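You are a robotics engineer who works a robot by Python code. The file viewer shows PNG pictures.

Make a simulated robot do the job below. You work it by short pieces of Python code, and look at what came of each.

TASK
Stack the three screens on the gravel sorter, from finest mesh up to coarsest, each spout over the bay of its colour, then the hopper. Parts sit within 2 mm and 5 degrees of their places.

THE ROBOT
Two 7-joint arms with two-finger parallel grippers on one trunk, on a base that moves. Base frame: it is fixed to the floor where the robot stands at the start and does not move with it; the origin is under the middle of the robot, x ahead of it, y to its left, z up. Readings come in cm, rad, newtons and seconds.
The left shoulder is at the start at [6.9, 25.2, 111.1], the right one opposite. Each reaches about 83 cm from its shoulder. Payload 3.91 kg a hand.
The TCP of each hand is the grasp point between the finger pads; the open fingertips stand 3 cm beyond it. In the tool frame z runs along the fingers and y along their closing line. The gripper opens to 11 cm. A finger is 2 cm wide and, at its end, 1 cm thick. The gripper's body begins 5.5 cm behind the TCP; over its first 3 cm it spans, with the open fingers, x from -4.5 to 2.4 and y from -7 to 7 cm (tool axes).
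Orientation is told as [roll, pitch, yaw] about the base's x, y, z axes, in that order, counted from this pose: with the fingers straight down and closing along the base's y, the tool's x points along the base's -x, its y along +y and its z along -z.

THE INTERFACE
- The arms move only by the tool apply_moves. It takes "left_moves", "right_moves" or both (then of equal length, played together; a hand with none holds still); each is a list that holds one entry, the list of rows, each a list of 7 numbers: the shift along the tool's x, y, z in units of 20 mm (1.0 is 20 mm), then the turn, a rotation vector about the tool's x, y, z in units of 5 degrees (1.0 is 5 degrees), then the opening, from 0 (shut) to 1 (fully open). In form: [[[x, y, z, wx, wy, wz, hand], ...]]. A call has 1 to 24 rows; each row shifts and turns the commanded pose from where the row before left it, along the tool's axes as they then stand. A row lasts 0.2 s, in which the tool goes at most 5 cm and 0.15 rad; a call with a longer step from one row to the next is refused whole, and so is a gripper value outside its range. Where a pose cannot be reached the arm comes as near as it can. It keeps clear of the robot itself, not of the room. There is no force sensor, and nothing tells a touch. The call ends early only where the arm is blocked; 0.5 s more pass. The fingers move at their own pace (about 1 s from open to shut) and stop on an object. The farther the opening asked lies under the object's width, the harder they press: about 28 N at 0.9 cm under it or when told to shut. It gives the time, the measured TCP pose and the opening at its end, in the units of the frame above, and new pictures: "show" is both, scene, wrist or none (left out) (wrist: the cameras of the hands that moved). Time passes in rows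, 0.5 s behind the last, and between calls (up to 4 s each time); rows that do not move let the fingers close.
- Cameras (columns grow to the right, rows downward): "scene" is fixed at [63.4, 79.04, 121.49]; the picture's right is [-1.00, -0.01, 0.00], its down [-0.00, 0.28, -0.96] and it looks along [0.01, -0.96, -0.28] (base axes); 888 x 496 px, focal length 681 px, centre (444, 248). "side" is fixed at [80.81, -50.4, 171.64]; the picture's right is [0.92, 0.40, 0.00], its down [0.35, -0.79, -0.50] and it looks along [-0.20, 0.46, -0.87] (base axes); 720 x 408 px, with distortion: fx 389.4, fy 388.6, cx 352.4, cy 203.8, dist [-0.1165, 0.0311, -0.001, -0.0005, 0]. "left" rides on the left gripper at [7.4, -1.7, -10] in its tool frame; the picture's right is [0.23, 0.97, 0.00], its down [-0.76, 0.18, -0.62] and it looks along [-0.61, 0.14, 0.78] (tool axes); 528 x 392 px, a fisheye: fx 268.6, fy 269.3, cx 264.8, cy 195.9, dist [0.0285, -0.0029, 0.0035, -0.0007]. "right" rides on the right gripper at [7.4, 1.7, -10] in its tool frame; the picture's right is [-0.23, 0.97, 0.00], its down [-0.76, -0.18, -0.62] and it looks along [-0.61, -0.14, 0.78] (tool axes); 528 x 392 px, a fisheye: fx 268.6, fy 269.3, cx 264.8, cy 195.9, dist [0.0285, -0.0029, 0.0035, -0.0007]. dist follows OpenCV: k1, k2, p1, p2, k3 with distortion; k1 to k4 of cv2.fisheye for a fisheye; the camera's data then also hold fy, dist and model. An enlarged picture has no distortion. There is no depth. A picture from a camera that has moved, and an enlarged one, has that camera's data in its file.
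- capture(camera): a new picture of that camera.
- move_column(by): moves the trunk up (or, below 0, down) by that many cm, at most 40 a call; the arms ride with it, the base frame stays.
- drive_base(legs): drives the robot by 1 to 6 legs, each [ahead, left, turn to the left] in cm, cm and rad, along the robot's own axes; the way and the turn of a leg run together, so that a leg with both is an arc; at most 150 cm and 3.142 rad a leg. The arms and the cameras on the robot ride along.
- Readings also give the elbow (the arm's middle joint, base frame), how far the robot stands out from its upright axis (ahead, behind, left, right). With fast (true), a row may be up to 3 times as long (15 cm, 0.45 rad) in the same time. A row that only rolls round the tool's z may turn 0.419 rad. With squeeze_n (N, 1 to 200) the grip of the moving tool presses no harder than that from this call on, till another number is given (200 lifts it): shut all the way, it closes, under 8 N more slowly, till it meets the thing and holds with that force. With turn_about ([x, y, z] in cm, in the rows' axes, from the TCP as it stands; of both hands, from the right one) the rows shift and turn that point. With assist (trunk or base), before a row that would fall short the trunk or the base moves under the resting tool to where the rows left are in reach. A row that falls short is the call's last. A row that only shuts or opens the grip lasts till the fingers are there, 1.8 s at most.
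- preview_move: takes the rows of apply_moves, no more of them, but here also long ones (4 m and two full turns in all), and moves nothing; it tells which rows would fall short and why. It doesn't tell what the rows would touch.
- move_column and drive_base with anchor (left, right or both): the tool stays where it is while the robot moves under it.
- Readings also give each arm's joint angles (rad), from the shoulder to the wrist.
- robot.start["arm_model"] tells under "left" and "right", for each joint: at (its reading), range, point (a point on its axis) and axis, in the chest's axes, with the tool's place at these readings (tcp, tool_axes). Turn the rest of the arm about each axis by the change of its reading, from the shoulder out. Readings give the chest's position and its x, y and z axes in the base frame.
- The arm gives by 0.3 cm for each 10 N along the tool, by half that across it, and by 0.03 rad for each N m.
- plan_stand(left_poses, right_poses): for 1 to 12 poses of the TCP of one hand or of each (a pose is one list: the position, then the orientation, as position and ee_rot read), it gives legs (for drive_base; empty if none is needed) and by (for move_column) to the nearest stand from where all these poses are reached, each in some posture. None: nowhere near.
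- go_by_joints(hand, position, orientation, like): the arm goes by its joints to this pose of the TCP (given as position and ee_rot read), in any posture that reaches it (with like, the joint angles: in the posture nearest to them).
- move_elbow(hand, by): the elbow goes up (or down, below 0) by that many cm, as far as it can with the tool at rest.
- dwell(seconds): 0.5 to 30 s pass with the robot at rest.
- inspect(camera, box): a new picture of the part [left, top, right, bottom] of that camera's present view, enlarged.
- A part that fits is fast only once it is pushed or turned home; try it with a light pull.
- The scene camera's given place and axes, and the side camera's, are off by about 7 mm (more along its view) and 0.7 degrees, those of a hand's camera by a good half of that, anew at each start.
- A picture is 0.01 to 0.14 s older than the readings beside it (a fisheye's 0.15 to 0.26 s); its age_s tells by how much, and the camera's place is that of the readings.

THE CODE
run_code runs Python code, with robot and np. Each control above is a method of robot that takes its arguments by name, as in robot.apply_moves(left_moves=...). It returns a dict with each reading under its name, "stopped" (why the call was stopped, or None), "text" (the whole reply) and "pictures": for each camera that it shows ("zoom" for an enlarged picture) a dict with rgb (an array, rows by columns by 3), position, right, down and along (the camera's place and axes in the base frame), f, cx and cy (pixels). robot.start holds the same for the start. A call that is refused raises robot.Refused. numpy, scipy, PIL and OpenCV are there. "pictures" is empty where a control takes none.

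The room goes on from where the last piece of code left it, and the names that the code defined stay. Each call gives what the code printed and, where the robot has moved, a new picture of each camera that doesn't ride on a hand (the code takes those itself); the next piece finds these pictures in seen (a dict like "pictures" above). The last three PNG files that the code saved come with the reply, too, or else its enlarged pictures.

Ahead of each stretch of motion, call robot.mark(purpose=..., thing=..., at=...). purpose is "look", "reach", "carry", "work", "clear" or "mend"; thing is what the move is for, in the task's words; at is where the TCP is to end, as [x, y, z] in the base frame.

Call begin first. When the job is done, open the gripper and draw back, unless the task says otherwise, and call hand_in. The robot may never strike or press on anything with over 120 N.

Request:
begin()

```text
The code runs in /workdir/runs/start0.
t: 0.0
left_position: [45.53, 16.03, 111.79]
left_ee_rot: [0.0, 0.0, -0.001]
left_grip_width: 11.01
left_joint angles: [2.243, 0.606, -1.169, 1.812, -1.299, 2.011, -1.845]
left_elbow: [35.34, 41.85, 116.81]
right_position: [38.99, -18.73, 115.93]
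right_ee_rot: [0.0, 0.0, 0.0]
right_grip_width: 11.01
right_joint angles: [2.391, 0.723, -1.169, 1.97, 2.068, -2.011, 1.41]
right_elbow: [31.87, -45.32, 120.47]
trunk travel left (down, up): [-37.5, 13.9]
robot x, y, heading: [0.06, -0.07, 0.001]
stands out: [50.0, 30.0, 49.3, 52.5]
chest position: [5.13, -0.05, 112.06]
chest axes: [[0.8749, 0.0, -0.4843], [0.0, 1.0, 0.0], [0.4843, 0.0, 0.8749]]
at 0 s; pictures: scene, side
```

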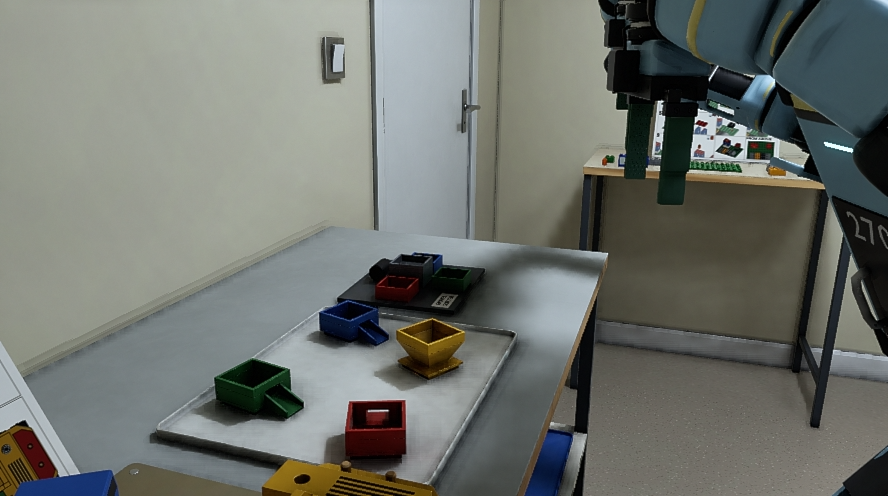

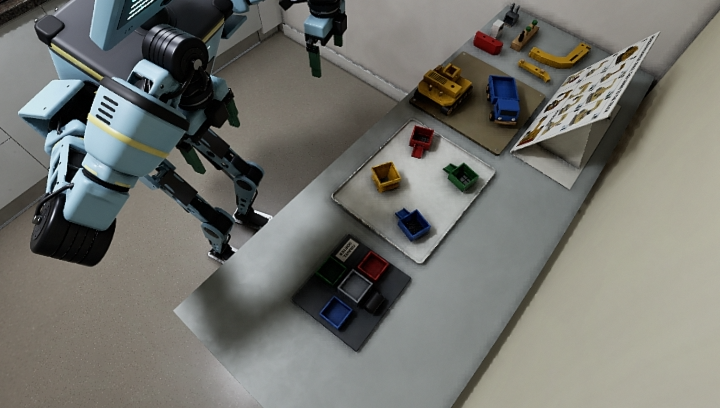

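```python
import numpy as np, cv2, json
from PIL import Image
print(robot.start.keys())
print({k:(v if k!='pictures' else None) for k,v in robot.start.items() if k not in('text',)})
def save(p,name):
    Image.fromarray(p['rgb'] if isinstance(p,dict) else p).save(name)
z=robot.inspect(camera='side',box=[280,220,430,365]); print({k:v for k,v in z['pictures']['zoom'].items() if k!='rgb'}, z['pictures']['zoom']['rgb'].shape)
zs_base=z['pictures']['zoom']; save(zs_base,'a.png')
z=robot.inspect(camera='side',box=[350,115,500,255]); zs_tray=z['pictures']['zoom']; save(zs_tray,'b.png')
z=robot.inspect(camera='scene',box=[330,235,500,325]); zc_base=z['pictures']['zoom']; save(zc_base,'c.png')
print(z['text'])
```

```text
dict_keys(['stopped', 'text', 't', 'left_position', 'left_ee_rot', 'left_grip_width', 'left_joint angles', 'left_elbow', 'right_position', 'right_ee_rot', 'right_grip_width', 'right_joint angles', 'right_elbow', 'trunk travel left (down, up)', 'robot x, y, heading', 'stands out', 'chest position', 'chest axes', 'pictures', 'arm_model'])
{'stopped': None, 't': 0.0, 'left_position': [45.53, 16.03, 111.79], 'left_ee_rot': [0.0, 0.0, -0.001], 'left_grip_width': 11.01, 'left_joint angles': [2.243, 0.606, -1.169, 1.812, -1.299, 2.011, -1.845], 'left_elbow': [35.34, 41.85, 116.81], 'right_position': [38.99, -18.73, 115.93], 'right_ee_rot': [0.0, 0.0, 0.0], 'right_grip_width': 11.01, 'right_joint angles': [2.391, 0.723, -1.169, 1.97, 2.068, -2.011, 1.41], 'right_elbow': [31.87, -45.32, 120.47], 'trunk travel left (down, up)': [-37.5, 13.9], 'robot x, y, heading': [0.06, -0.07, 0.001], 'stands out': [50.0, 30.0, 49.3, 52.5], 'chest position': [5.13, -0.05, 112.06], 'chest axes': [[0.8749, 0.0, -0.4843], [0.0, 1.0, 0.0], [0.4843, 0.0, 0.8749]], 'pictures': None, 'arm_model':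 {'left': {'at': [2.24205, 0.60493, -1.16972, 1.81183, -1.29818, 2.00992, -1.84516], 'range': [[-1.15192, 2.96706], [-0.40143, 2.56563], [-2.56563, 2.56563], [0.03491, 2.51327], [-2.86234, 2.86234], [-2.00713, 2.00713], [-3.00197, 3.00197]], 'point': [[2.0, 18.2, 0.0], [2.0, 25.2, 0.0], [8.43, 30.88, 5.11], [23.94, 41.85, 18.92], [26.02, 34.41, 25.69], [26.19, 16.21, 35.94], [28.86, 16.21, 31.13]], 'axis': [[0.0, -1.0, 0.0], [-0.6219, 0.0, 0.7831], [-0.6441, -0.5687, -0.5116], [0.7465, -0.3212, -0.5828], [-0.0085, 0.8711, -0.491], [0.8418, 0.2712, 0.4667], [-0.4849, 0.0001, 0.8746]], 'slides': [False, False, False, False, False, False, False], 'tcp': [35.41, 16.21, 19.33], 'tool_axes': [[-0.8746, -0.0003, -0.4849], [-0.0002, 1.0, -0.0003], [0.4849, -0.0001, -0.8746]]}, 'right': {'at': [2.39162, 0.72239, -1.16989, 1.97013, 2.06822, -2.0101, 1.4104], 'range': [[-1.15192, 2.96706], [-0.40143, 2.56563], [-2.56563, 2.56563], [0.03491, 2.51327], [-2.86234, 2.86234], [-2.00713, 2.00713], [-3.00197, 3.00197]], 'point': [[2.0, -18.2, 0.0], [2.0, -25.2, 0.0], [7.11, -31.8, 5.48], [19.41, -45.13, 20.4], [20.19, -37.37, 27.1], [18.53, -18.7, 36.33], [21.19, -18.7, 31.52]], 'axis': [[0.0, -1.0, 0.0], [0.7317, 0.0, -0.6816], [0.5114, -0.6611, 0.549], [-0.8495, -0.2928, 0.4388], [-0.0796, 0.8935, 0.442], [0.8636, -0.1596, 0.4782], [0.4844, 0.0, -0.8749]], 'slides': [False, False, False, False, False, False, False], 'tcp': [27.73, -18.71, 19.71], 'tool_axes': [[-0.8749, 0.0, -0.4844], [0.0, 1.0, -0.0001], [0.4844, 0.0, -0.8749]]}}}
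{'position': array([ 80.81, -50.4 , 171.64]), 'right': array([0.9172, 0.3985, 0.    ]), 'down': array([ 0.3451, -0.7941, -0.5003]), 'along': array([-0.1994,  0.4588, -0.8659]), 'f': 1070.8, 'cx': 352.4, 'cy': -44.9, 'age_s': 0.094} (411, 720, 3)
5.22 times; it has an f, cx and cy of its own
at 0 s; pictures: a.png, b.png, c.png
```

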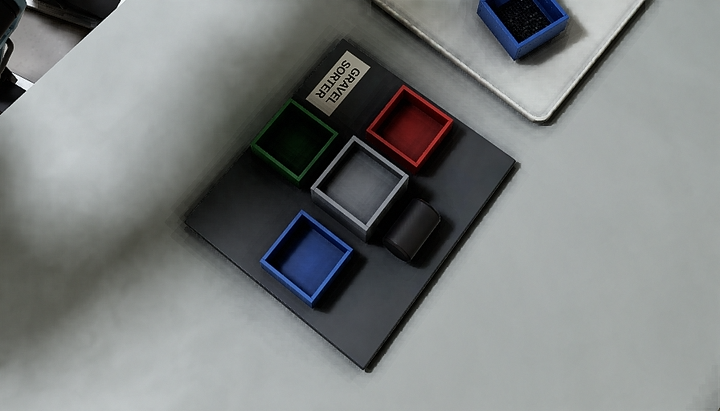

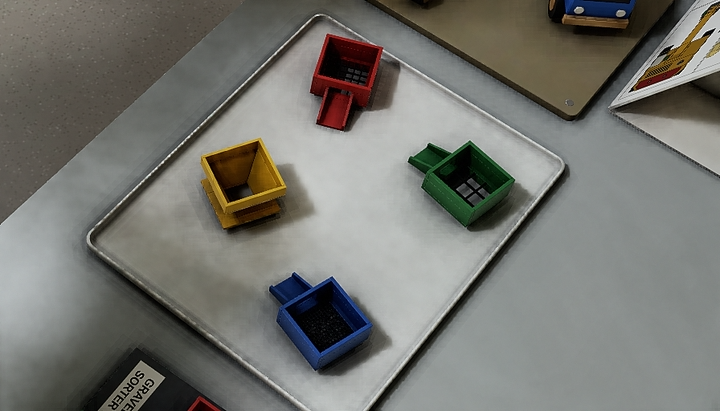

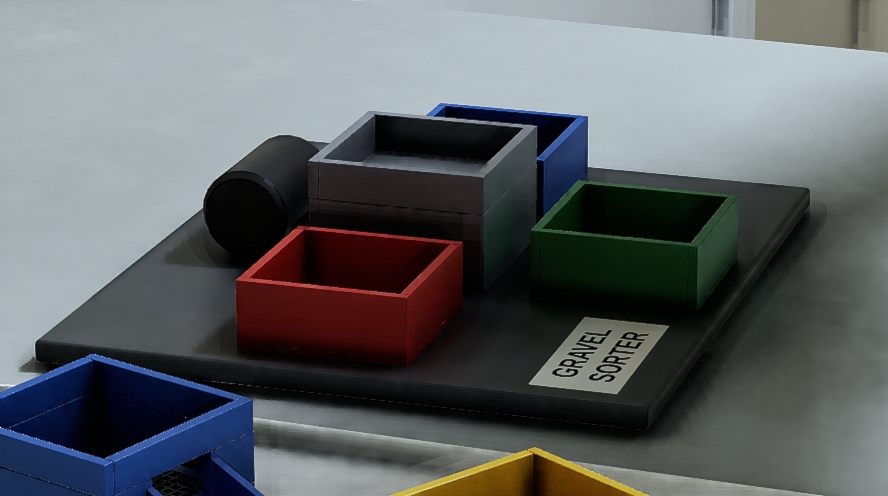

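```python
Z={}
def zoom(cam,box,name):
    z=robot.inspect(camera=cam,box=box); p=z['pictures']['zoom']; Z[name]=p; save(p,name+'.png'); print(name,z['text'][:100], p['f'],p['cx'],p['cy'],p['rgb'].shape); return p
zoom('scene',[205,345,320,430],'c_green')
zoom('scene',[305,290,475,385],'c_blueyel')
zoom('scene',[320,385,440,470],'c_red')
```

```text
c_green 5.84 times; it has an f, cx and cy of its own 3976.0 1503.1 -566.0 (496, 888, 3)
c_blueyel 5.22 times; it has an f, cx and cy of its own 3557.5 725.9 -219.3 (496, 888, 3)
c_red 5.84 times; it has an f, cx and cy of its own 3976.0 817.5 -799.4 (496, 888, 3)
at 0 s; pictures: c_green.png, c_blueyel.png, c_red.png
```

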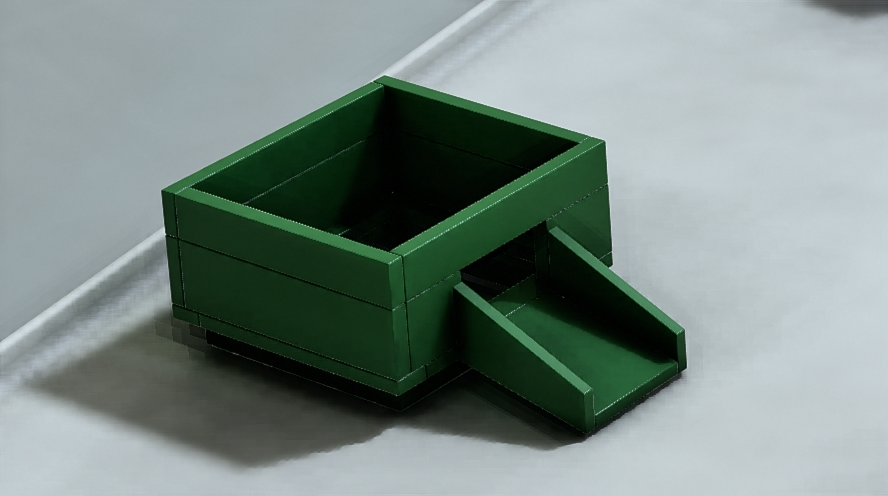

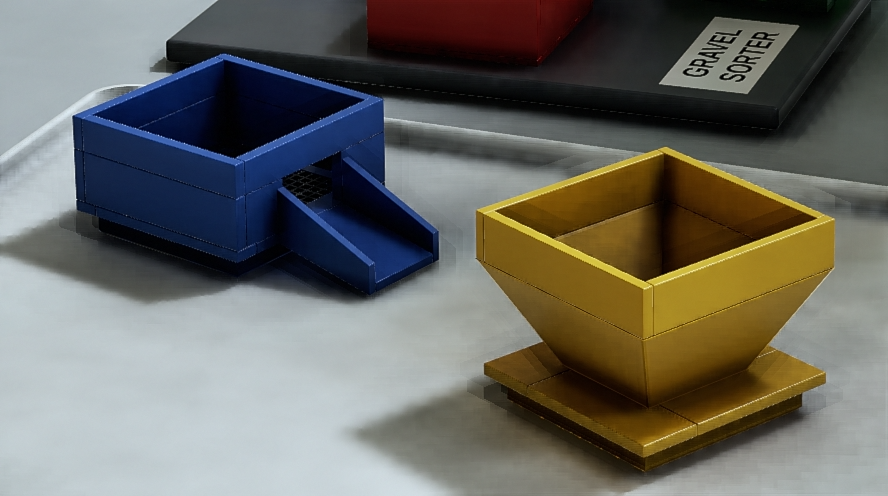

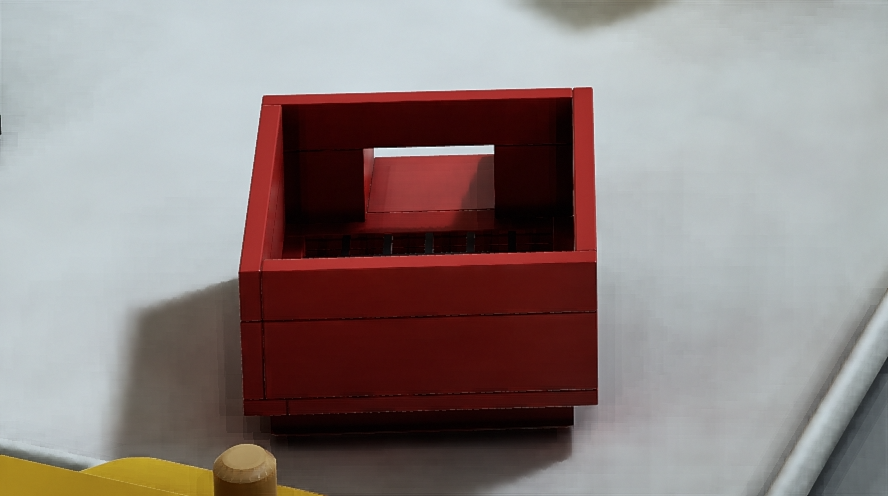

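```python
zoom('side',[395,118,450,163],'s_red')
zoom('side',[435,155,490,200],'s_green')
zoom('side',[385,202,440,247],'s_blue')
```

```text
s_red 8.93 times; it has an f, cx and cy of its own 3477.1 -272.5 777.4 (411, 720, 3)
s_green 8.97 times; it has an f, cx and cy of its own 3491.0 -639.7 445.3 (411, 720, 3)
s_blue 9.06 times; it has an f, cx and cy of its own 3526.6 -187.7 15.8 (411, 720, 3)
at 0 s; pictures: s_red.png, s_green.png, s_blue.png
```

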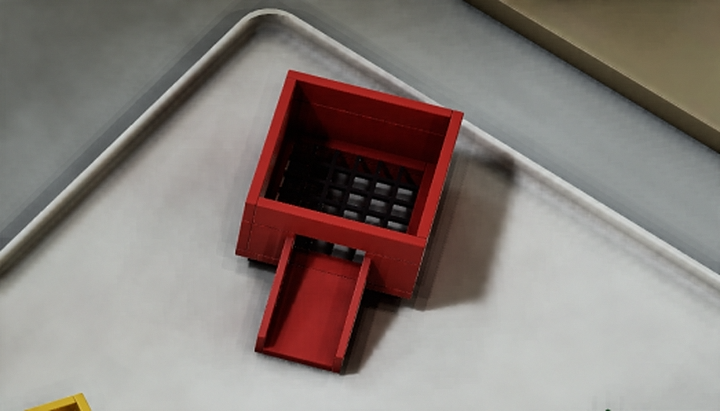

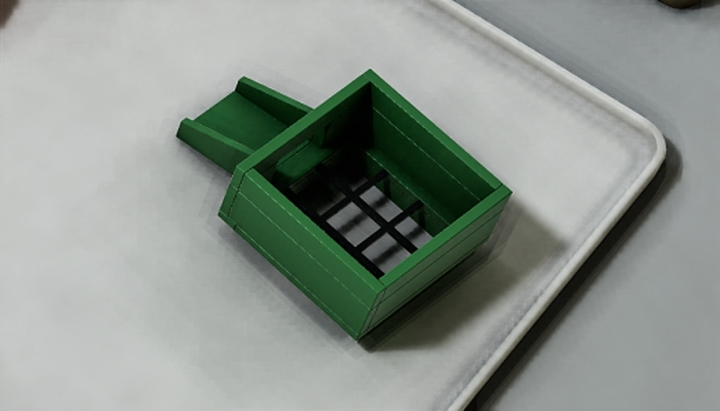

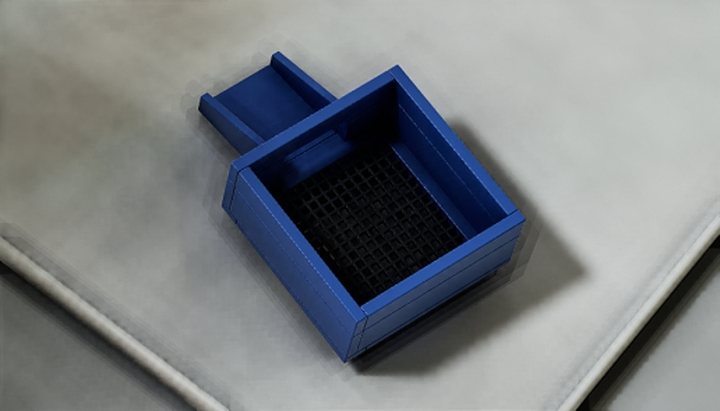

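```python
for c in ['left','right']:
    r=robot.capture(camera=c); p=r['pictures'][c]; Z['h0_'+c]=p; save(p,'h0_'+c+'.png'); print({k:v for k,v in p.items() if k!='rgb'})
for c in ['scene','side']:
    print({k:v for k,v in robot.start['pictures'][c].items() if k!='rgb'})
zoom('side',[310,245,395,335],'s_base')
```

```text
{'position': array([ 38.24,  14.45, 121.94]), 'right': array([-0.2271,  0.9739,  0.0011]), 'down': array([0.7617, 0.1769, 0.6233]), 'along': array([ 0.6068,  0.1425, -0.782 ]), 'f': 268.6, 'cx': 264.8, 'cy': 195.9, 'fy': 269.3, 'dist': array([ 0.0285, -0.0029,  0.0035, -0.0007]), 'model': 'fisheye', 'age_s': 0.232}
{'position': array([ 31.56, -16.96, 126.  ]), 'right': array([ 2.274e-01,  9.738e-01, -2.000e-04]), 'down': array([ 0.7613, -0.1776,  0.6236]), 'along': array([ 0.6073, -0.142 , -0.7817]), 'f': 268.6, 'cx': 264.8, 'cy': 195.9, 'fy': 269.3, 'dist': array([ 0.0285, -0.0029,  0.0035, -0.0007]), 'model': 'fisheye', 'age_s': 0.17}
{'position': array([ 63.4 ,  79.04, 121.49]), 'right': array([-0.9999, -0.0138,  0.    ]), 'down': array([-0.0039,  0.2832, -0.959 ]), 'along': array([ 0.0133, -0.959 , -0.2832]), 'f': 681.4, 'cx': 444.0, 'cy': 248.0, 'age_s': 0.086}
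{'position': array([ 80.81, -50.4 , 171.64]), 'right': array([0.9172, 0.3985, 0.    ]), 'down': array([ 0.3451, -0.7941, -0.5003]), 'along': array([-0.1994,  0.4588, -0.8659]), 'f': 389.4, 'cx': 352.4, 'cy': 203.8, 'fy': 388.6, 'dist': array([-0.1165,  0.0311, -0.001 , -0.0005,  0.    ]), 'model': 'radial', 'age_s': 0.094}
s_base 4.46 times; it has an f, cx and cy of its own 1736.8 359.3 -184.6 (411, 720, 3)
at 0 s; pictures: h0_left.png, h0_right.png, s_base.png
```

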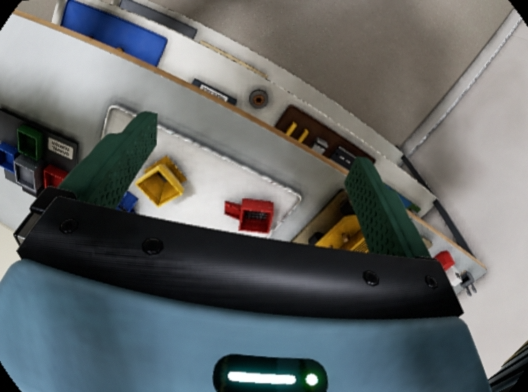

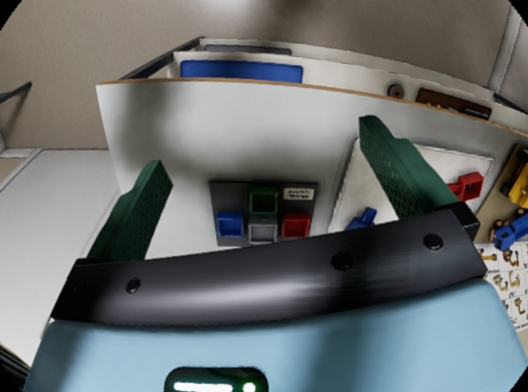

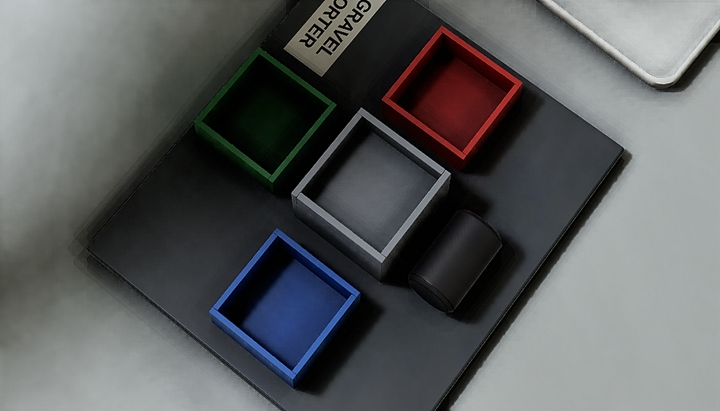

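```python
p=zoom('right',[200,170,330,255],'r_base'); print({k:v for k,v in p.items() if k!='rgb'})
p=zoom('left',[120,150,290,245],'l_parts'); print({k:v for k,v in p.items() if k!='rgb'})
p=zoom('left',[0,105,90,205],'l_base'); print({k:v for k,v in p.items() if k!='rgb'})
```

```text
r_base 3.93 times; it has an f, cx and cy of its own 1055.2 262.8 196.1 (528, 528, 3)
{'position': array([ 31.56, -16.96, 126.  ]), 'right': array([ 2.274e-01,  9.738e-01, -2.000e-04]), 'down': array([ 0.7613, -0.1776,  0.6236]), 'along': array([ 0.6073, -0.142 , -0.7817]), 'f': 1055.2, 'cx': 262.8, 'cy': 196.1, 'age_s': 0.17}
l_parts 2.83 times; it has an f, cx and cy of its own 760.7 455.5 258.6 (528, 528, 3)
{'position': array([ 38.24,  14.45, 121.94]), 'right': array([-0.2271,  0.9739,  0.0011]), 'down': array([0.7617, 0.1769, 0.6233]), 'along': array([ 0.6068,  0.1425, -0.782 ]), 'f': 760.7, 'cx': 455.5, 'cy': 258.6, 'age_s': 0.232}
l_base 2.57 times; it has an f, cx and cy of its own 690.9 1046.1 426.1 (528, 528, 3)
{'position': array([ 38.24,  14.45, 121.94]), 'right': array([-0.2271,  0.9739,  0.0011]), 'down': array([0.7617, 0.1769, 0.6233]), 'along': array([ 0.6068,  0.1425, -0.782 ]), 'f': 690.9, 'cx': 1046.1, 'cy': 426.1, 'age_s': 0.232}
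at 0 s; pictures: r_base.png, l_parts.png, l_base.png
```

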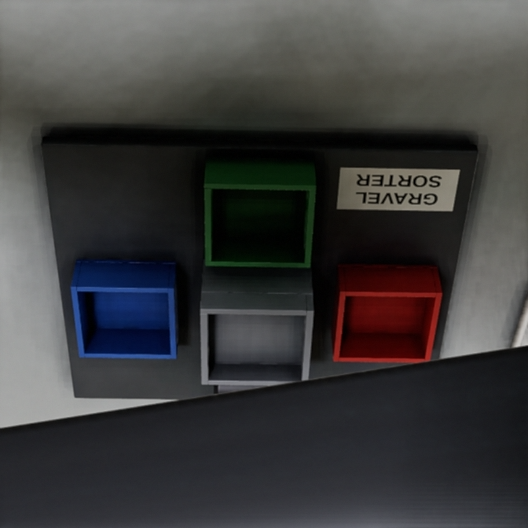

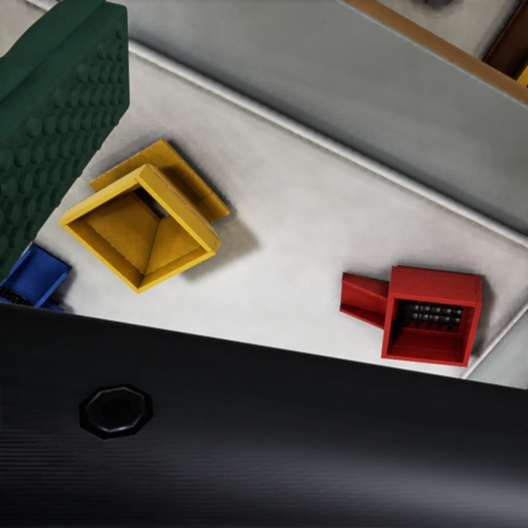

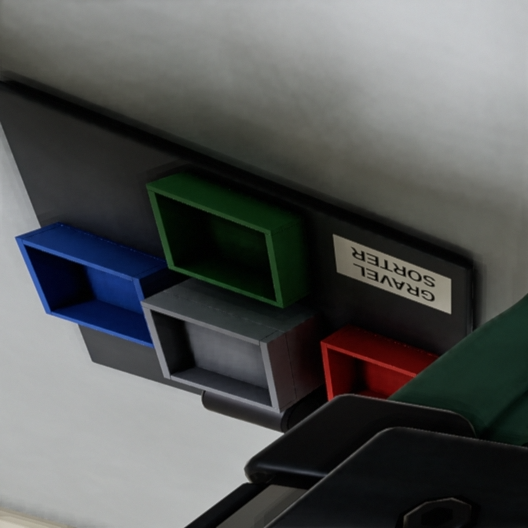

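```python
Z['c_base']=zc_base; Z['s_tray']=zs_tray; Z['s_base0']=zs_base
def ray(p,uv):
    d=p['along']+p['right']*(uv[0]-p['cx'])/p['f']+p['down']*(uv[1]-p['cy'])/p['f']
    return np.array(p['position'],float), d/np.linalg.norm(d)
def proj(p,X):
    d=np.atleast_2d(X)-p['position']; z=d@p['along']
    return np.stack([p['cx']+p['f']*(d@p['right'])/z, p['cy']+p['f']*(d@p['down'])/z],-1)
def tri(obs):
    A=np.zeros((3,3));b=np.zeros(3);rs=[]
    for n,uv in obs.items():
        o,d=ray(Z[n],uv);M=np.eye(3)-np.outer(d,d);A+=M;b+=M@o;rs.append((o,M))
    X=np.linalg.solve(A,b)
    return X,[round(float(np.linalg.norm(M@(X-o))),2) for o,M in rs]
P={
'G1':dict(s_base=(362,107),c_base=(484,179),r_base=(313,310),l_base=(270,342)),
'G2':dict(s_base=(451,174),c_base=(308,160),l_base=(281,412)),
'G3':dict(s_base=(383,263),c_base=(370,111),r_base=(201,384),l_base=(160,378)),
'G4':dict(s_base=(291,195),c_base=(537,126),r_base=(200,309),l_base=(142,302)),
'gb1':dict(s_base=(260,48),c_base=(696,247),r_base=(315,187),l_base=(270,231)),
'gb2':dict(s_base=(336,103),c_base=(531,230),r_base=(311,267),l_base=(282,308)),
'gb3':dict(s_base=(272,181),c_base=(580,180),r_base=(205,265),l_base=(167,268)),
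'gb4':dict(s_base=(194,122),c_base=(738,195),r_base=(204,184),l_base=(146,184)),
'rb1':dict(s_base=(443,26),c_base=(408,296),r_base=(442,293)),
'rb2':dict(s_base=(523,81),c_base=(236,280),r_base=(429,362)),
'rb3':dict(s_base=(463,158),c_base=(299,226),r_base=(333,361)),
'rb4':dict(s_base=(382,99),c_base=(462,242),r_base=(339,290),l_base=(321,341)),
'bb3':dict(s_base=(293,376),c_base=(441,103),r_base=(78,357),l_base=(49,316)),
'bb4':dict(s_base=(209,312),c_base=(588,116),r_base=(70,287),l_base=(16,238)),
# loose parts
'B_a':dict(s_blue=(397,65),c_blueyel=(237,162)),
'B_b':dict(s_blue=(526,219),c_blueyel=(73,116)),
'B_c':dict(s_blue=(357,321),c_blueyel=(222,54)),
'B_d':dict(s_blue=(231,163),c_blueyel=(383,99)),
'Gr_a':dict(s_green=(370,68),c_green=(395,262)),
'Gr_b':dict(s_green=(513,192),c_green=(162,190)),
'Gr_c':dict(s_green=(379,291),c_green=(384,75)),
'Gr_d':dict(s_green=(236,166),c_green=(605,140)),
'R_a':dict(s_red=(289,70),c_red=(597,261),l_parts=(482,302)),
'R_b':dict(s_red=(464,112),c_red=(239,272),l_parts=(468,366)),
'R_c':dict(s_red=(426,247),c_red=(263,96),l_parts=(382,357)),
'R_d':dict(s_red=(245,202),c_red=(592,87),l_parts=(388,291)),
'Y_a':dict(s_tray=(260,138),c_blueyel=(645,288),l_parts=(220,241)),
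'Y_b':dict(s_tray=(287,187),c_blueyel=(476,210),l_parts=(139,293)),
'Y_c':dict(s_tray=(225,208),c_blueyel=(666,147),l_parts=(60,222)),
'Y_d':dict(s_tray=(201,156),c_blueyel=(835,218),l_parts=(144,164)),
}
for k,o in P.items():
    X,e=tri(o);print(k,X.round(2),e)
```

```text
G1 [ 68.18 -22.62  88.71] [0.78, 0.32, 0.34, 0.54]
G2 [ 73.56 -23.9   88.84] [0.64, 0.28, 0.71]
G3 [ 72.14 -29.48  88.83] [0.85, 0.4, 0.3, 0.67]
G4 [ 66.79 -28.06  88.73] [0.71, 0.35, 0.31, 0.51]
gb1 [ 61.83 -21.2   87.15] [0.73, 0.39, 0.32, 0.57]
gb2 [ 66.72 -22.43  87.24] [0.73, 0.39, 0.29, 0.62]
gb3 [ 65.38 -27.45  87.21] [0.76, 0.41, 0.36, 0.58]
gb4 [ 60.46 -26.16  87.15] [0.71, 0.39, 0.36, 0.53]
rb1 [ 70.22 -16.1   87.07] [0.56, 0.18, 0.5]
rb2 [ 75.2  -17.37  87.1 ] [0.6, 0.15, 0.56]
rb3 [ 73.87 -22.39  87.08] [0.59, 0.19, 0.55]
rb4 [ 68.74 -21.33  87.17] [0.8, 0.33, 0.36, 0.59]
bb3 [ 70.25 -35.67  87.22] [0.8, 0.39, 0.47, 0.47]
bb4 [ 65.29 -34.46  87.13] [0.73, 0.38, 0.38, 0.49]
B_a [76.58 -1.23 88.06] [0.16, 0.16]
B_b [81.2  -4.3  88.01] [0.19, 0.19]
B_c [78.09 -8.85 87.95] [0.16, 0.16]
B_d [73.49 -5.76 87.92] [0.14, 0.14]
Gr_a [83.6  17.33 88.25] [0.15, 0.15]
Gr_b [88.55 14.68 88.24] [0.15, 0.15]
Gr_c [85.91  9.88 88.21] [0.14, 0.14]
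Gr_d [81.03 12.47 88.16] [0.1, 0.1]
R_a [67.6  23.63 88.02] [0.67, 0.31, 0.68]
R_b [73.16 24.12 88.07] [0.68, 0.31, 0.7]
R_c [73.62 18.58 88.06] [0.67, 0.31, 0.7]
R_d [68.04 18.04 88.03] [0.7, 0.36, 0.74]
Y_a [65.94  8.34 89.29] [0.73, 0.22, 0.82]
Y_b [70.09  4.19 89.55] [0.67, 0.35, 0.72]
Y_c [65.89  0.18 89.46] [0.54, 0.35, 0.62]
Y_d [61.78  4.44 89.31] [0.68, 0.25, 0.78]
at 0 s; pictures: none, as the robot has not moved
```

```python
zoom('side',[0,0,400,330],'s_robot')
zoom('scene',[480,200,888,496],'c_robot')
zoom('right',[60,20,500,200],'r_table')
```

```text
s_robot 1.13 times; it has an f, cx and cy of its own 438.3 466.5 254.2 (411, 720, 3)
c_robot 1.68 times; it has an f, cx and cy of its own 1141.8 144.0 80.4 (496, 888, 3)
r_table 0.77 times; it has an f, cx and cy of its own 207.0 232.9 371.7 (528, 528, 3)
at 0 s; pictures: s_robot.png, c_robot.png, r_table.png
```

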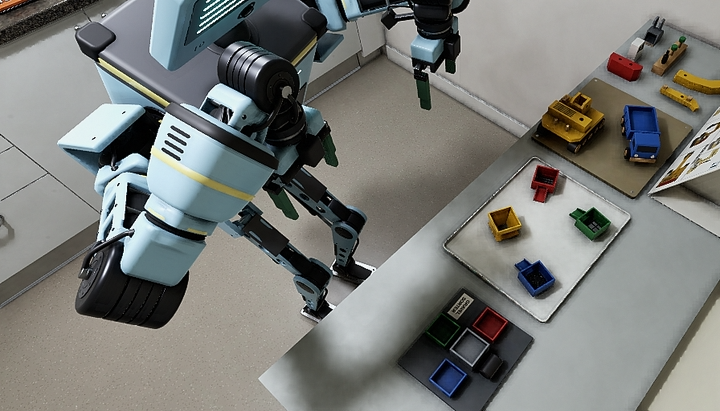

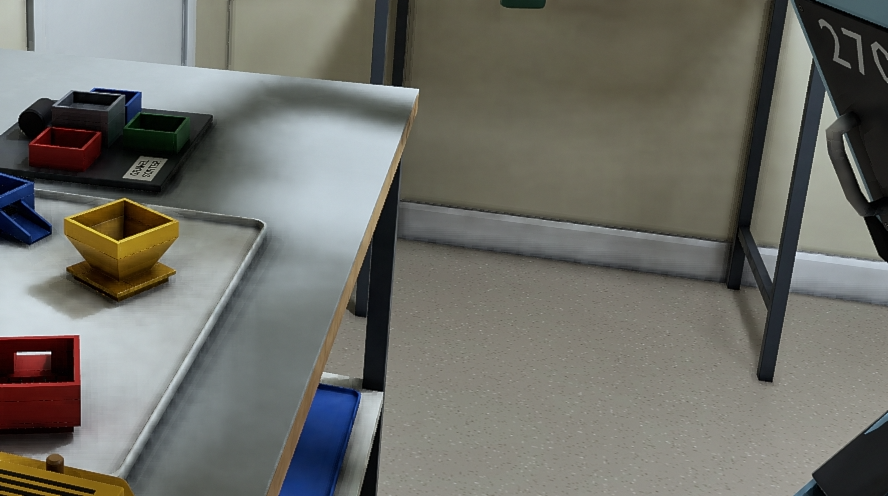

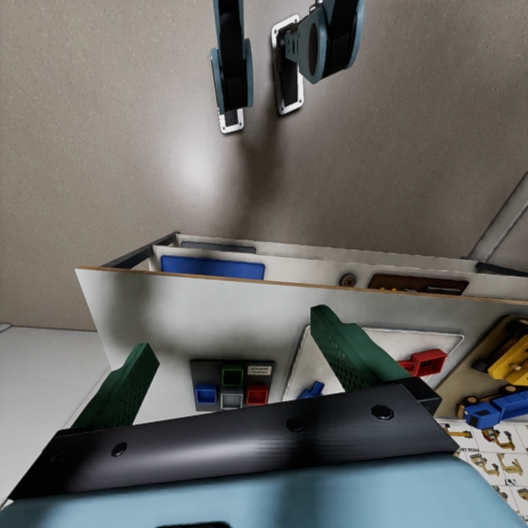

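```python
def onz(n,uv,z):
    o,d=ray(Z[n],uv); return o+d*(z-o[2])/d[2]
print(tri(dict(s_robot=(259,378),c_robot=(419,89),r_table=(75,268))))
for n,uv in [('s_robot',(259,378)),('s_robot',(520,140)),('c_robot',(419,89)),('c_robot',(268,490)),('r_table',(75,268)),('r_table',(525,301))]:
    print(n,onz(n,uv,84).round(1))
print('knee?',tri(dict(s_robot=(240,220),c_robot=(815,480))))
print('toe',onz('r_table',(232,133),0),onz('r_table',(290,113),0))
d2r=np.pi/180
rp=[[77.3,-5,88.7,0,0,-34*d2r],[70.2,-26,92,0,0,76.6*d2r],[70.6,21.1,88.7,0,0,-85*d2r],[70.2,-26,96,0,0,76.6*d2r],[84.8,13.6,88.7,0,0,-28*d2r],[70.2,-26,99,0,0,-13.4*d2r],[65.9,4.3,91,0,0,-45*d2r],[70.2,-26,104,0,0,-13.4*d2r]]
for kw in [dict(right_poses=rp),dict(left_poses=rp),dict(right_poses=[rp[0],rp[1],rp[6],rp[7]],left_poses=rp[2:6])]:
    print(robot.plan_stand(**kw)['text'])
```

```text
(array([ 33.70681657, -46.84461053,  83.73969372]), [0.53, 0.33, 0.71])
s_robot [ 34.2 -46.4  84. ]
s_robot [59.7 34.7 84. ]
c_robot [ 34.  -44.9  84. ]
c_robot [57.6 27.7 84. ]
r_table [ 33.6 -47.5  84. ]
r_table [59.8 37.6 84. ]
knee? (array([ -2.0785097 , -10.84521801,  62.13726264]), [7.52, 7.52])
toe [  8.75988184 -12.04325687   0.        ] [ 8.84650066 11.17424373  0.        ]
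legs: [[22.5, 22.5, 0.0], [0.0, 0.0, 0.262]]
by: 0.0
legs: [[15.0, -7.5, 0.0], [0.0, 0.0, -0.524]]
by: 0.0
legs: None
by: None
at 0 s; pictures: scene, side
```

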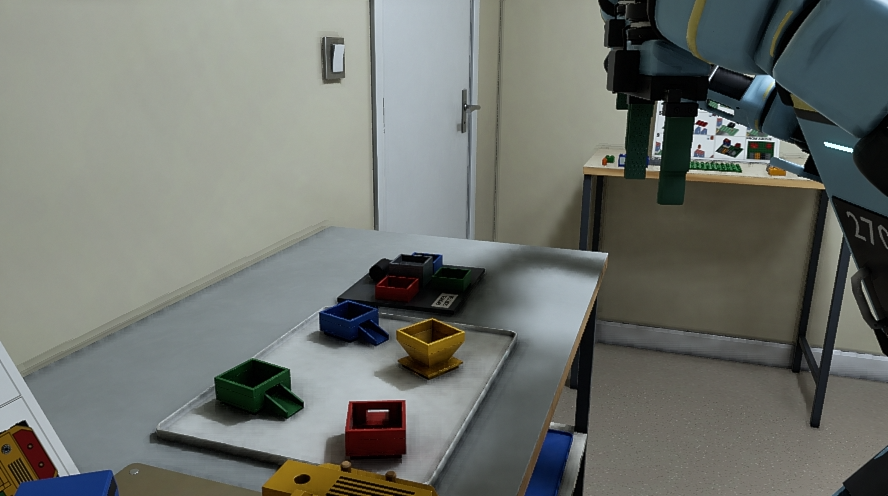

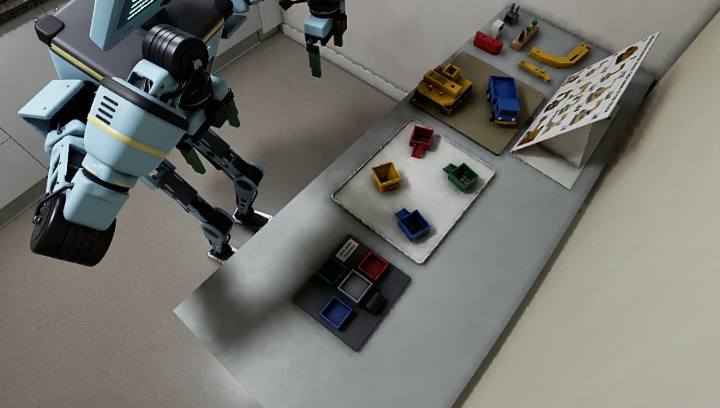

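```python
from scipy.spatial.transform import Rotation as Rot
from scipy.optimize import least_squares
R0=np.diag([-1.,1,-1])
def Rz(a): return Rot.from_euler('z',a).as_matrix()
def Rtool(rpy): return Rot.from_euler('xyz',rpy).as_matrix()@R0
def rows_from(p,R,poses,grips):
    rows=[]
    for (p2,R2),g in zip(poses,grips):
        d=R.T@(np.array(p2)-p)/2.0; w=Rot.from_matrix(R.T@R2).as_rotvec()/(5*d2r)
        rows.append([*map(float,d),*map(float,w),float(g)]); p=np.array(p2,float);R=R2
    return rows
def prev_stand(hand,stand,seq):
    bx,by,bh=stand; s=robot.start
    p=np.array(s[hand+'_position']);R=Rtool(s[hand+'_ee_rot'])
    poses=[(Rz(-bh)@(np.array(q[:3])-[bx,by,0]),Rz(q[3]*d2r-bh)@R0) for q in seq]
    rows=rows_from(p,R,poses,[1]*len(poses))
    try: return robot.preview_move(**{hand+'_moves':[rows]})['text']
    except robot.Refused as e: return 'REF '+str(e)
S=(70.2,-26)
seqL=[(77.3,-5,100,-34),(77.3,-5,88.7,-34),(77.3,-5,98,-34),(*S,98,76.6),(*S,92,76.6),(*S,102,76.6),(70.6,21.1,100,94.8),(70.6,21.1,88.7,94.8),(70.6,21.1,102,94.8),(70.4,-2,102,175),(*S,102,256.6),(*S,95,256.6),(*S,105,256.6),(84.8,13.6,100,152),(84.8,13.6,88.7,152),(84.8,13.6,104,152),(*S,104,166.6),(*S,98,166.6)]
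for st in [(22,-12,-0.35),(20,-16,-0.3),(18,-20,-0.2)]:
    print(st,prev_stand('left',st,seqL))
seqR=[(77.3,-5,100,-34),(77.3,-5,88.7,-34),(77.3,-5,98,-34),(*S,98,76.6),(*S,92,76.6),(*S,102,76.6),(70.6,21.1,100,-85),(70.6,21.1,88.7,-85),(70.6,21.1,102,-85),(70.4,-2,102,0),(*S,102,76.6),(*S,95,76.6),(*S,105,76.6),(84.8,13.6,100,-28),(84.8,13.6,88.7,-28),(84.8,13.6,104,-28),(*S,104,-13.4),(*S,98,-13.4)]
for st in [(28,15,0),(28,18,-0.3),(26,20,0.2)]:
    print(st,prev_stand('right',st,seqR))
```

```text
(22, -12, -0.35) every row is in reach
(20, -16, -0.3) every row is in reach
(18, -20, -0.2) every row is in reach
(28, 15, 0) right hand would fall short: row 7, 8, 9 (row 7: the arm would meet the other arm; short by 0.5 cm and 0.035 rad; another posture of the arm reaches the last pose; with assist the robot looks for a place from which the rows are in reach)
(28, 18, -0.3) right hand would fall short: row 7, 8, 9, 10, 14, 15, 16 (row 7: the arm would meet the other arm; short by 10.5 cm and 0.628 rad; another posture of the arm reaches the last pose; with assist the robot looks for a place from which the rows are in reach)
(26, 20, 0.2) every row is in reach
at 0 s; pictures: scene, side
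```

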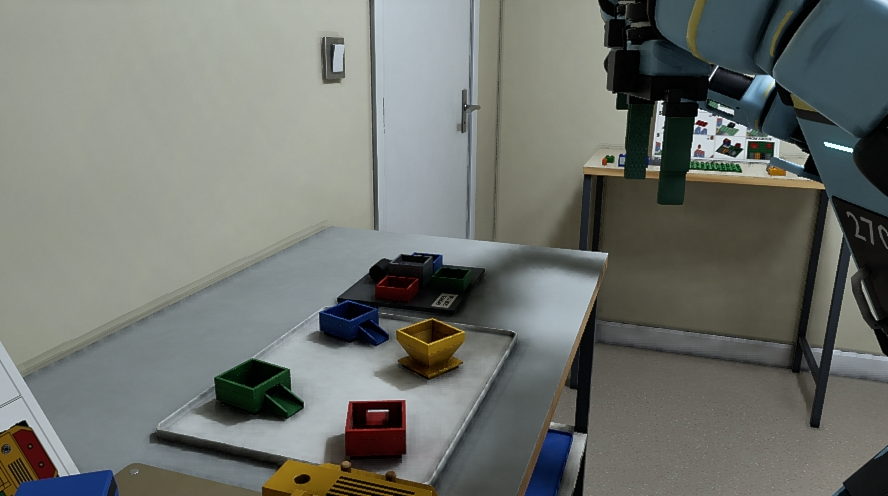

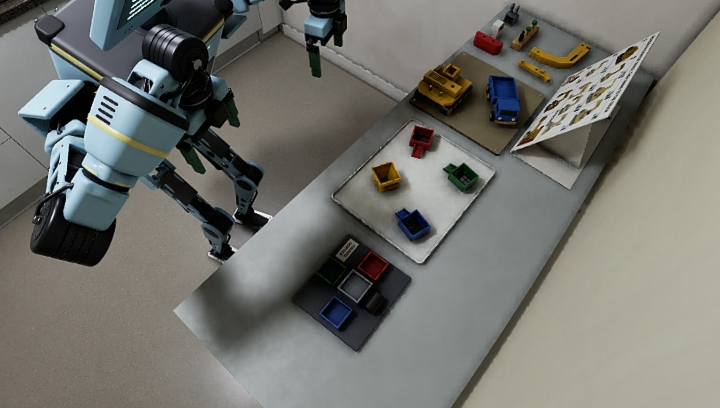

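```python
zoom('scene',[350,240,475,305],'c_sock')
zoom('scene',[375,308,485,385],'c_yel')
zoom('side',[355,150,420,205],'s_yel')
```

```text
c_sock 7.10 times; it has an f, cx and cy of its own 4840.5 667.8 74.0 (496, 888, 3)
c_yel 6.44 times; it has an f, cx and cy of its own 4389.1 534.2 -386.5 (496, 888, 3)
s_yel 7.42 times; it has an f, cx and cy of its own 2890.8 97.9 402.4 (411, 720, 3)
at 0 s; pictures: c_sock.png, c_yel.png, s_yel.png
```

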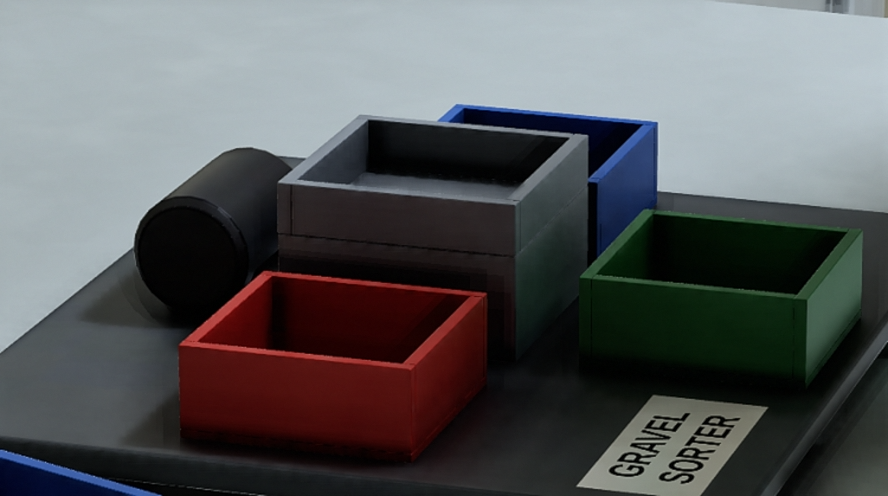

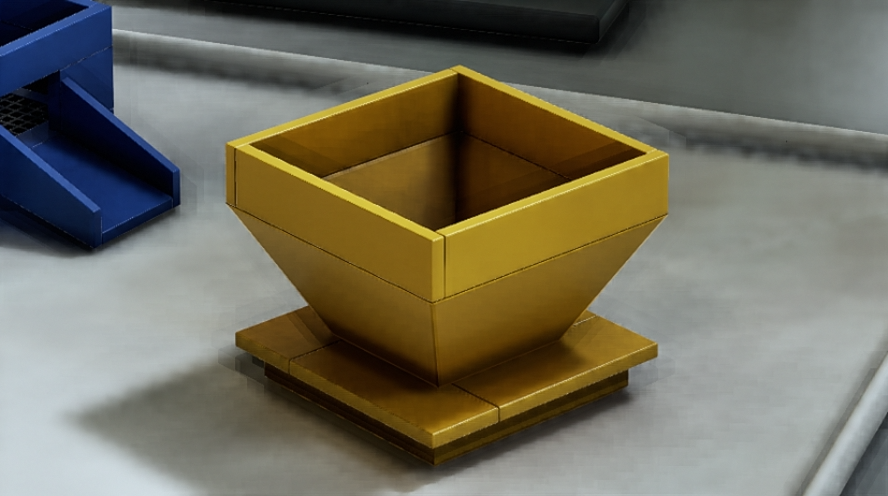

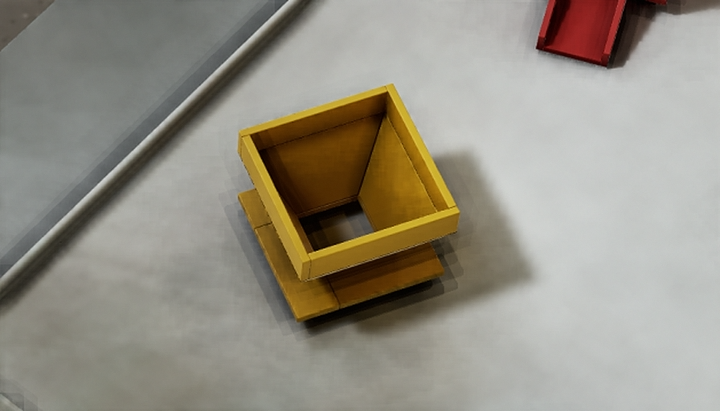

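```python
CAMOF=lambda n: {'c':'scene','s':'side','l':'left','r':'right'}[n[0]]
def campose(p,dl,ex=None):
    R=np.stack([p['right'],p['down'],p['along']],1); u,_,vt=np.linalg.svd(R); R=u@vt
    o=np.array(p['position'],float)+R@dl[:3]; R=R@Rot.from_rotvec(dl[3:]).as_matrix()
    if ex is not None: o=o+ex[:3]; R=Rot.from_rotvec(ex[3:]).as_matrix()@R
    return o,R
def pj(p,oR,X):
    d=(np.atleast_2d(X)-oR[0])@oR[1]
    return np.stack([p['cx']+p['f']*d[:,0]/d[:,2],p['cy']+p['f']*d[:,1]/d[:,2]],-1)
def tow(q,L): return np.atleast_2d(L)@Rz(q[3]).T+q[:3]
class Par:
    def __init__(s): s.v={}; s.pr={}
    def add(s,k,v,sig=None):
        s.v[k]=np.atleast_1d(np.array(v,float))
        if sig is not None: s.pr[k]=(s.v[k].copy(),np.atleast_1d(np.array(sig,float)))
    def solve(s,fn,keys=None,loss='soft_l1'):
        keys=keys or list(s.v); 
        def un(x):
            v=dict(s.v);i=0
            for k in keys: n=len(s.v[k]); v[k]=x[i:i+n]; i+=n
            return v
        def f(x):
            v=un(x); r=fn(v)
            if loss=='soft_l1': r=np.sign(r)*np.sqrt(2*(np.sqrt(1+r*r)-1))
            elif loss=='cauchy': r=np.sign(r)*np.sqrt(np.log1p(r*r))
            return np.concatenate([r]+[(v[k]-s.pr[k][0])/s.pr[k][1] for k in keys if k in s.pr])
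        x0=np.concatenate([s.v[k] for k in keys])
        R_=least_squares(f,x0,x_scale='jac',method='lm',diff_step=None); s.v=un(R_.x)
        sd=np.sqrt(np.diag(np.linalg.pinv(R_.jac.T@R_.jac))); s.sd={};i=0
        for k in keys: n=len(s.v[k]); s.sd[k]=sd[i:i+n]; i+=n
        return R_
M=Par()
for c,k in [('scene',1),('side',1),('left',.6),('right',.6)]:
    M.add(c,np.zeros(6),k*np.array([.4,.4,.7,.007,.007,.007]))
M.add('sock',[70.2,-26,88.7,-13.4*d2r]);M.add('blue',[77.3,-5,88,146*d2r]);M.add('green',[84.8,13.6,88,152*d2r]);M.add('red',[70.6,21.1,88,-85*d2r]);M.add('hop',[65.9,4.3,89.4,-45*d2r])
M.add('W',2.8,1);M.add('Wh',2.9,1);M.add('Wb',2.6,1);M.add('Db',6.7,1);M.add('Hb',1.6,1)
sg={'G1':('sock',-1,1),'G2':('sock',1,1),'G3':('sock',1,-1),'G4':('sock',-1,-1),
'B_a':('blue',1,-1),'B_d':('blue',1,1),'B_b':('blue',-1,-1),'B_c':('blue',-1,1),
'Gr_a':('green',1,-1),'Gr_d':('green',1,1),'Gr_b':('green',-1,-1),'Gr_c':('green',-1,1),
'R_a':('red',-1,-1),'R_b':('red',-1,1),'R_c':('red',1,1),'R_d':('red',1,-1),
'Y_a':('hop',-1,1),'Y_b':('hop',1,1),'Y_c':('hop',1,-1),'Y_d':('hop',-1,-1),
'gb1':('gb',-1,1),'gb2':('gb',1,1),'gb3':('gb',1,-1),'gb4':('gb',-1,-1),
'rb1':('rb',-1,1),'rb2':('rb',1,1),'rb3':('rb',1,-1),'rb4':('rb',-1,-1),'bb3':('bb',1,-1),'bb4':('bb',-1,-1)}
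def ptw(v,k):
    o,sx,sy=sg[k]
    if o in('gb','rb','bb'):
        c=np.array({'gb':(-1,0),'rb':(0,1),'bb':(0,-1)}[o])*v['Db'][0]
        return tow(v['sock'],[c[0]+sx*v['Wb'][0],c[1]+sy*v['Wb'][0],-v['Hb'][0]])
    w=v['Wh' if o=='hop' else 'W'][0]
    return tow(v[o],[sx*w,sy*w,0])
def f0(v):
    r=[]
    for k,ob in P.items():
        X=ptw(v,k)
        for n,uv in ob.items(): r.append(pj(Z[n],campose(Z[n],v[CAMOF(n)]),X)[0]-uv)
    r=np.concatenate(r)/1.0
    return np.concatenate([r,[(v['blue'][2]-v['red'][2])/.01,(v['blue'][2]-v['green'][2])/.01]])
R_=M.solve(f0)
np.set_printoptions(precision=3,suppress=True,linewidth=160)
for k in M.v: print(k,M.v[k],M.sd[k])
print(np.std(f0(M.v)),np.abs(f0(M.v)).max())
```

```text
scene [ 0.226 -0.009  0.521  0.005 -0.003 -0.009] [0.268 0.237 0.421 0.001 0.002 0.001]
side [-0.365  0.409 -0.12  -0.003 -0.003  0.008] [0.283 0.276 0.431 0.002 0.003 0.003]
left [ 0.237  0.181 -0.021  0.002  0.002 -0.003] [0.187 0.18  0.239 0.003 0.002 0.002]
right [-0.009  0.029  0.238 -0.003  0.001  0.003] [0.196 0.187 0.249 0.003 0.003 0.003]
sock [ 70.203 -26.36   88.882  -0.257] [0.24  0.225 0.27  0.003]
blue [77.215 -6.124 87.987  2.548] [0.248 0.188 0.269 0.004]
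green [84.692 12.494 87.987  2.653] [0.271 0.206 0.269 0.004]
red [70.457 20.778 87.985 -1.484] [0.226 0.209 0.269 0.003]
hop [65.946  3.923 89.497 -0.806] [0.214 0.178 0.264 0.004]
W [2.781] [0.015]
Wh [2.882] [0.018]
Wb [2.571] [0.014]
Db [6.791] [0.036]
Hb [1.57] [0.02]
1.543675408430012 11.228793578798559
at 0 s; pictures: none, as the robot has not moved
```

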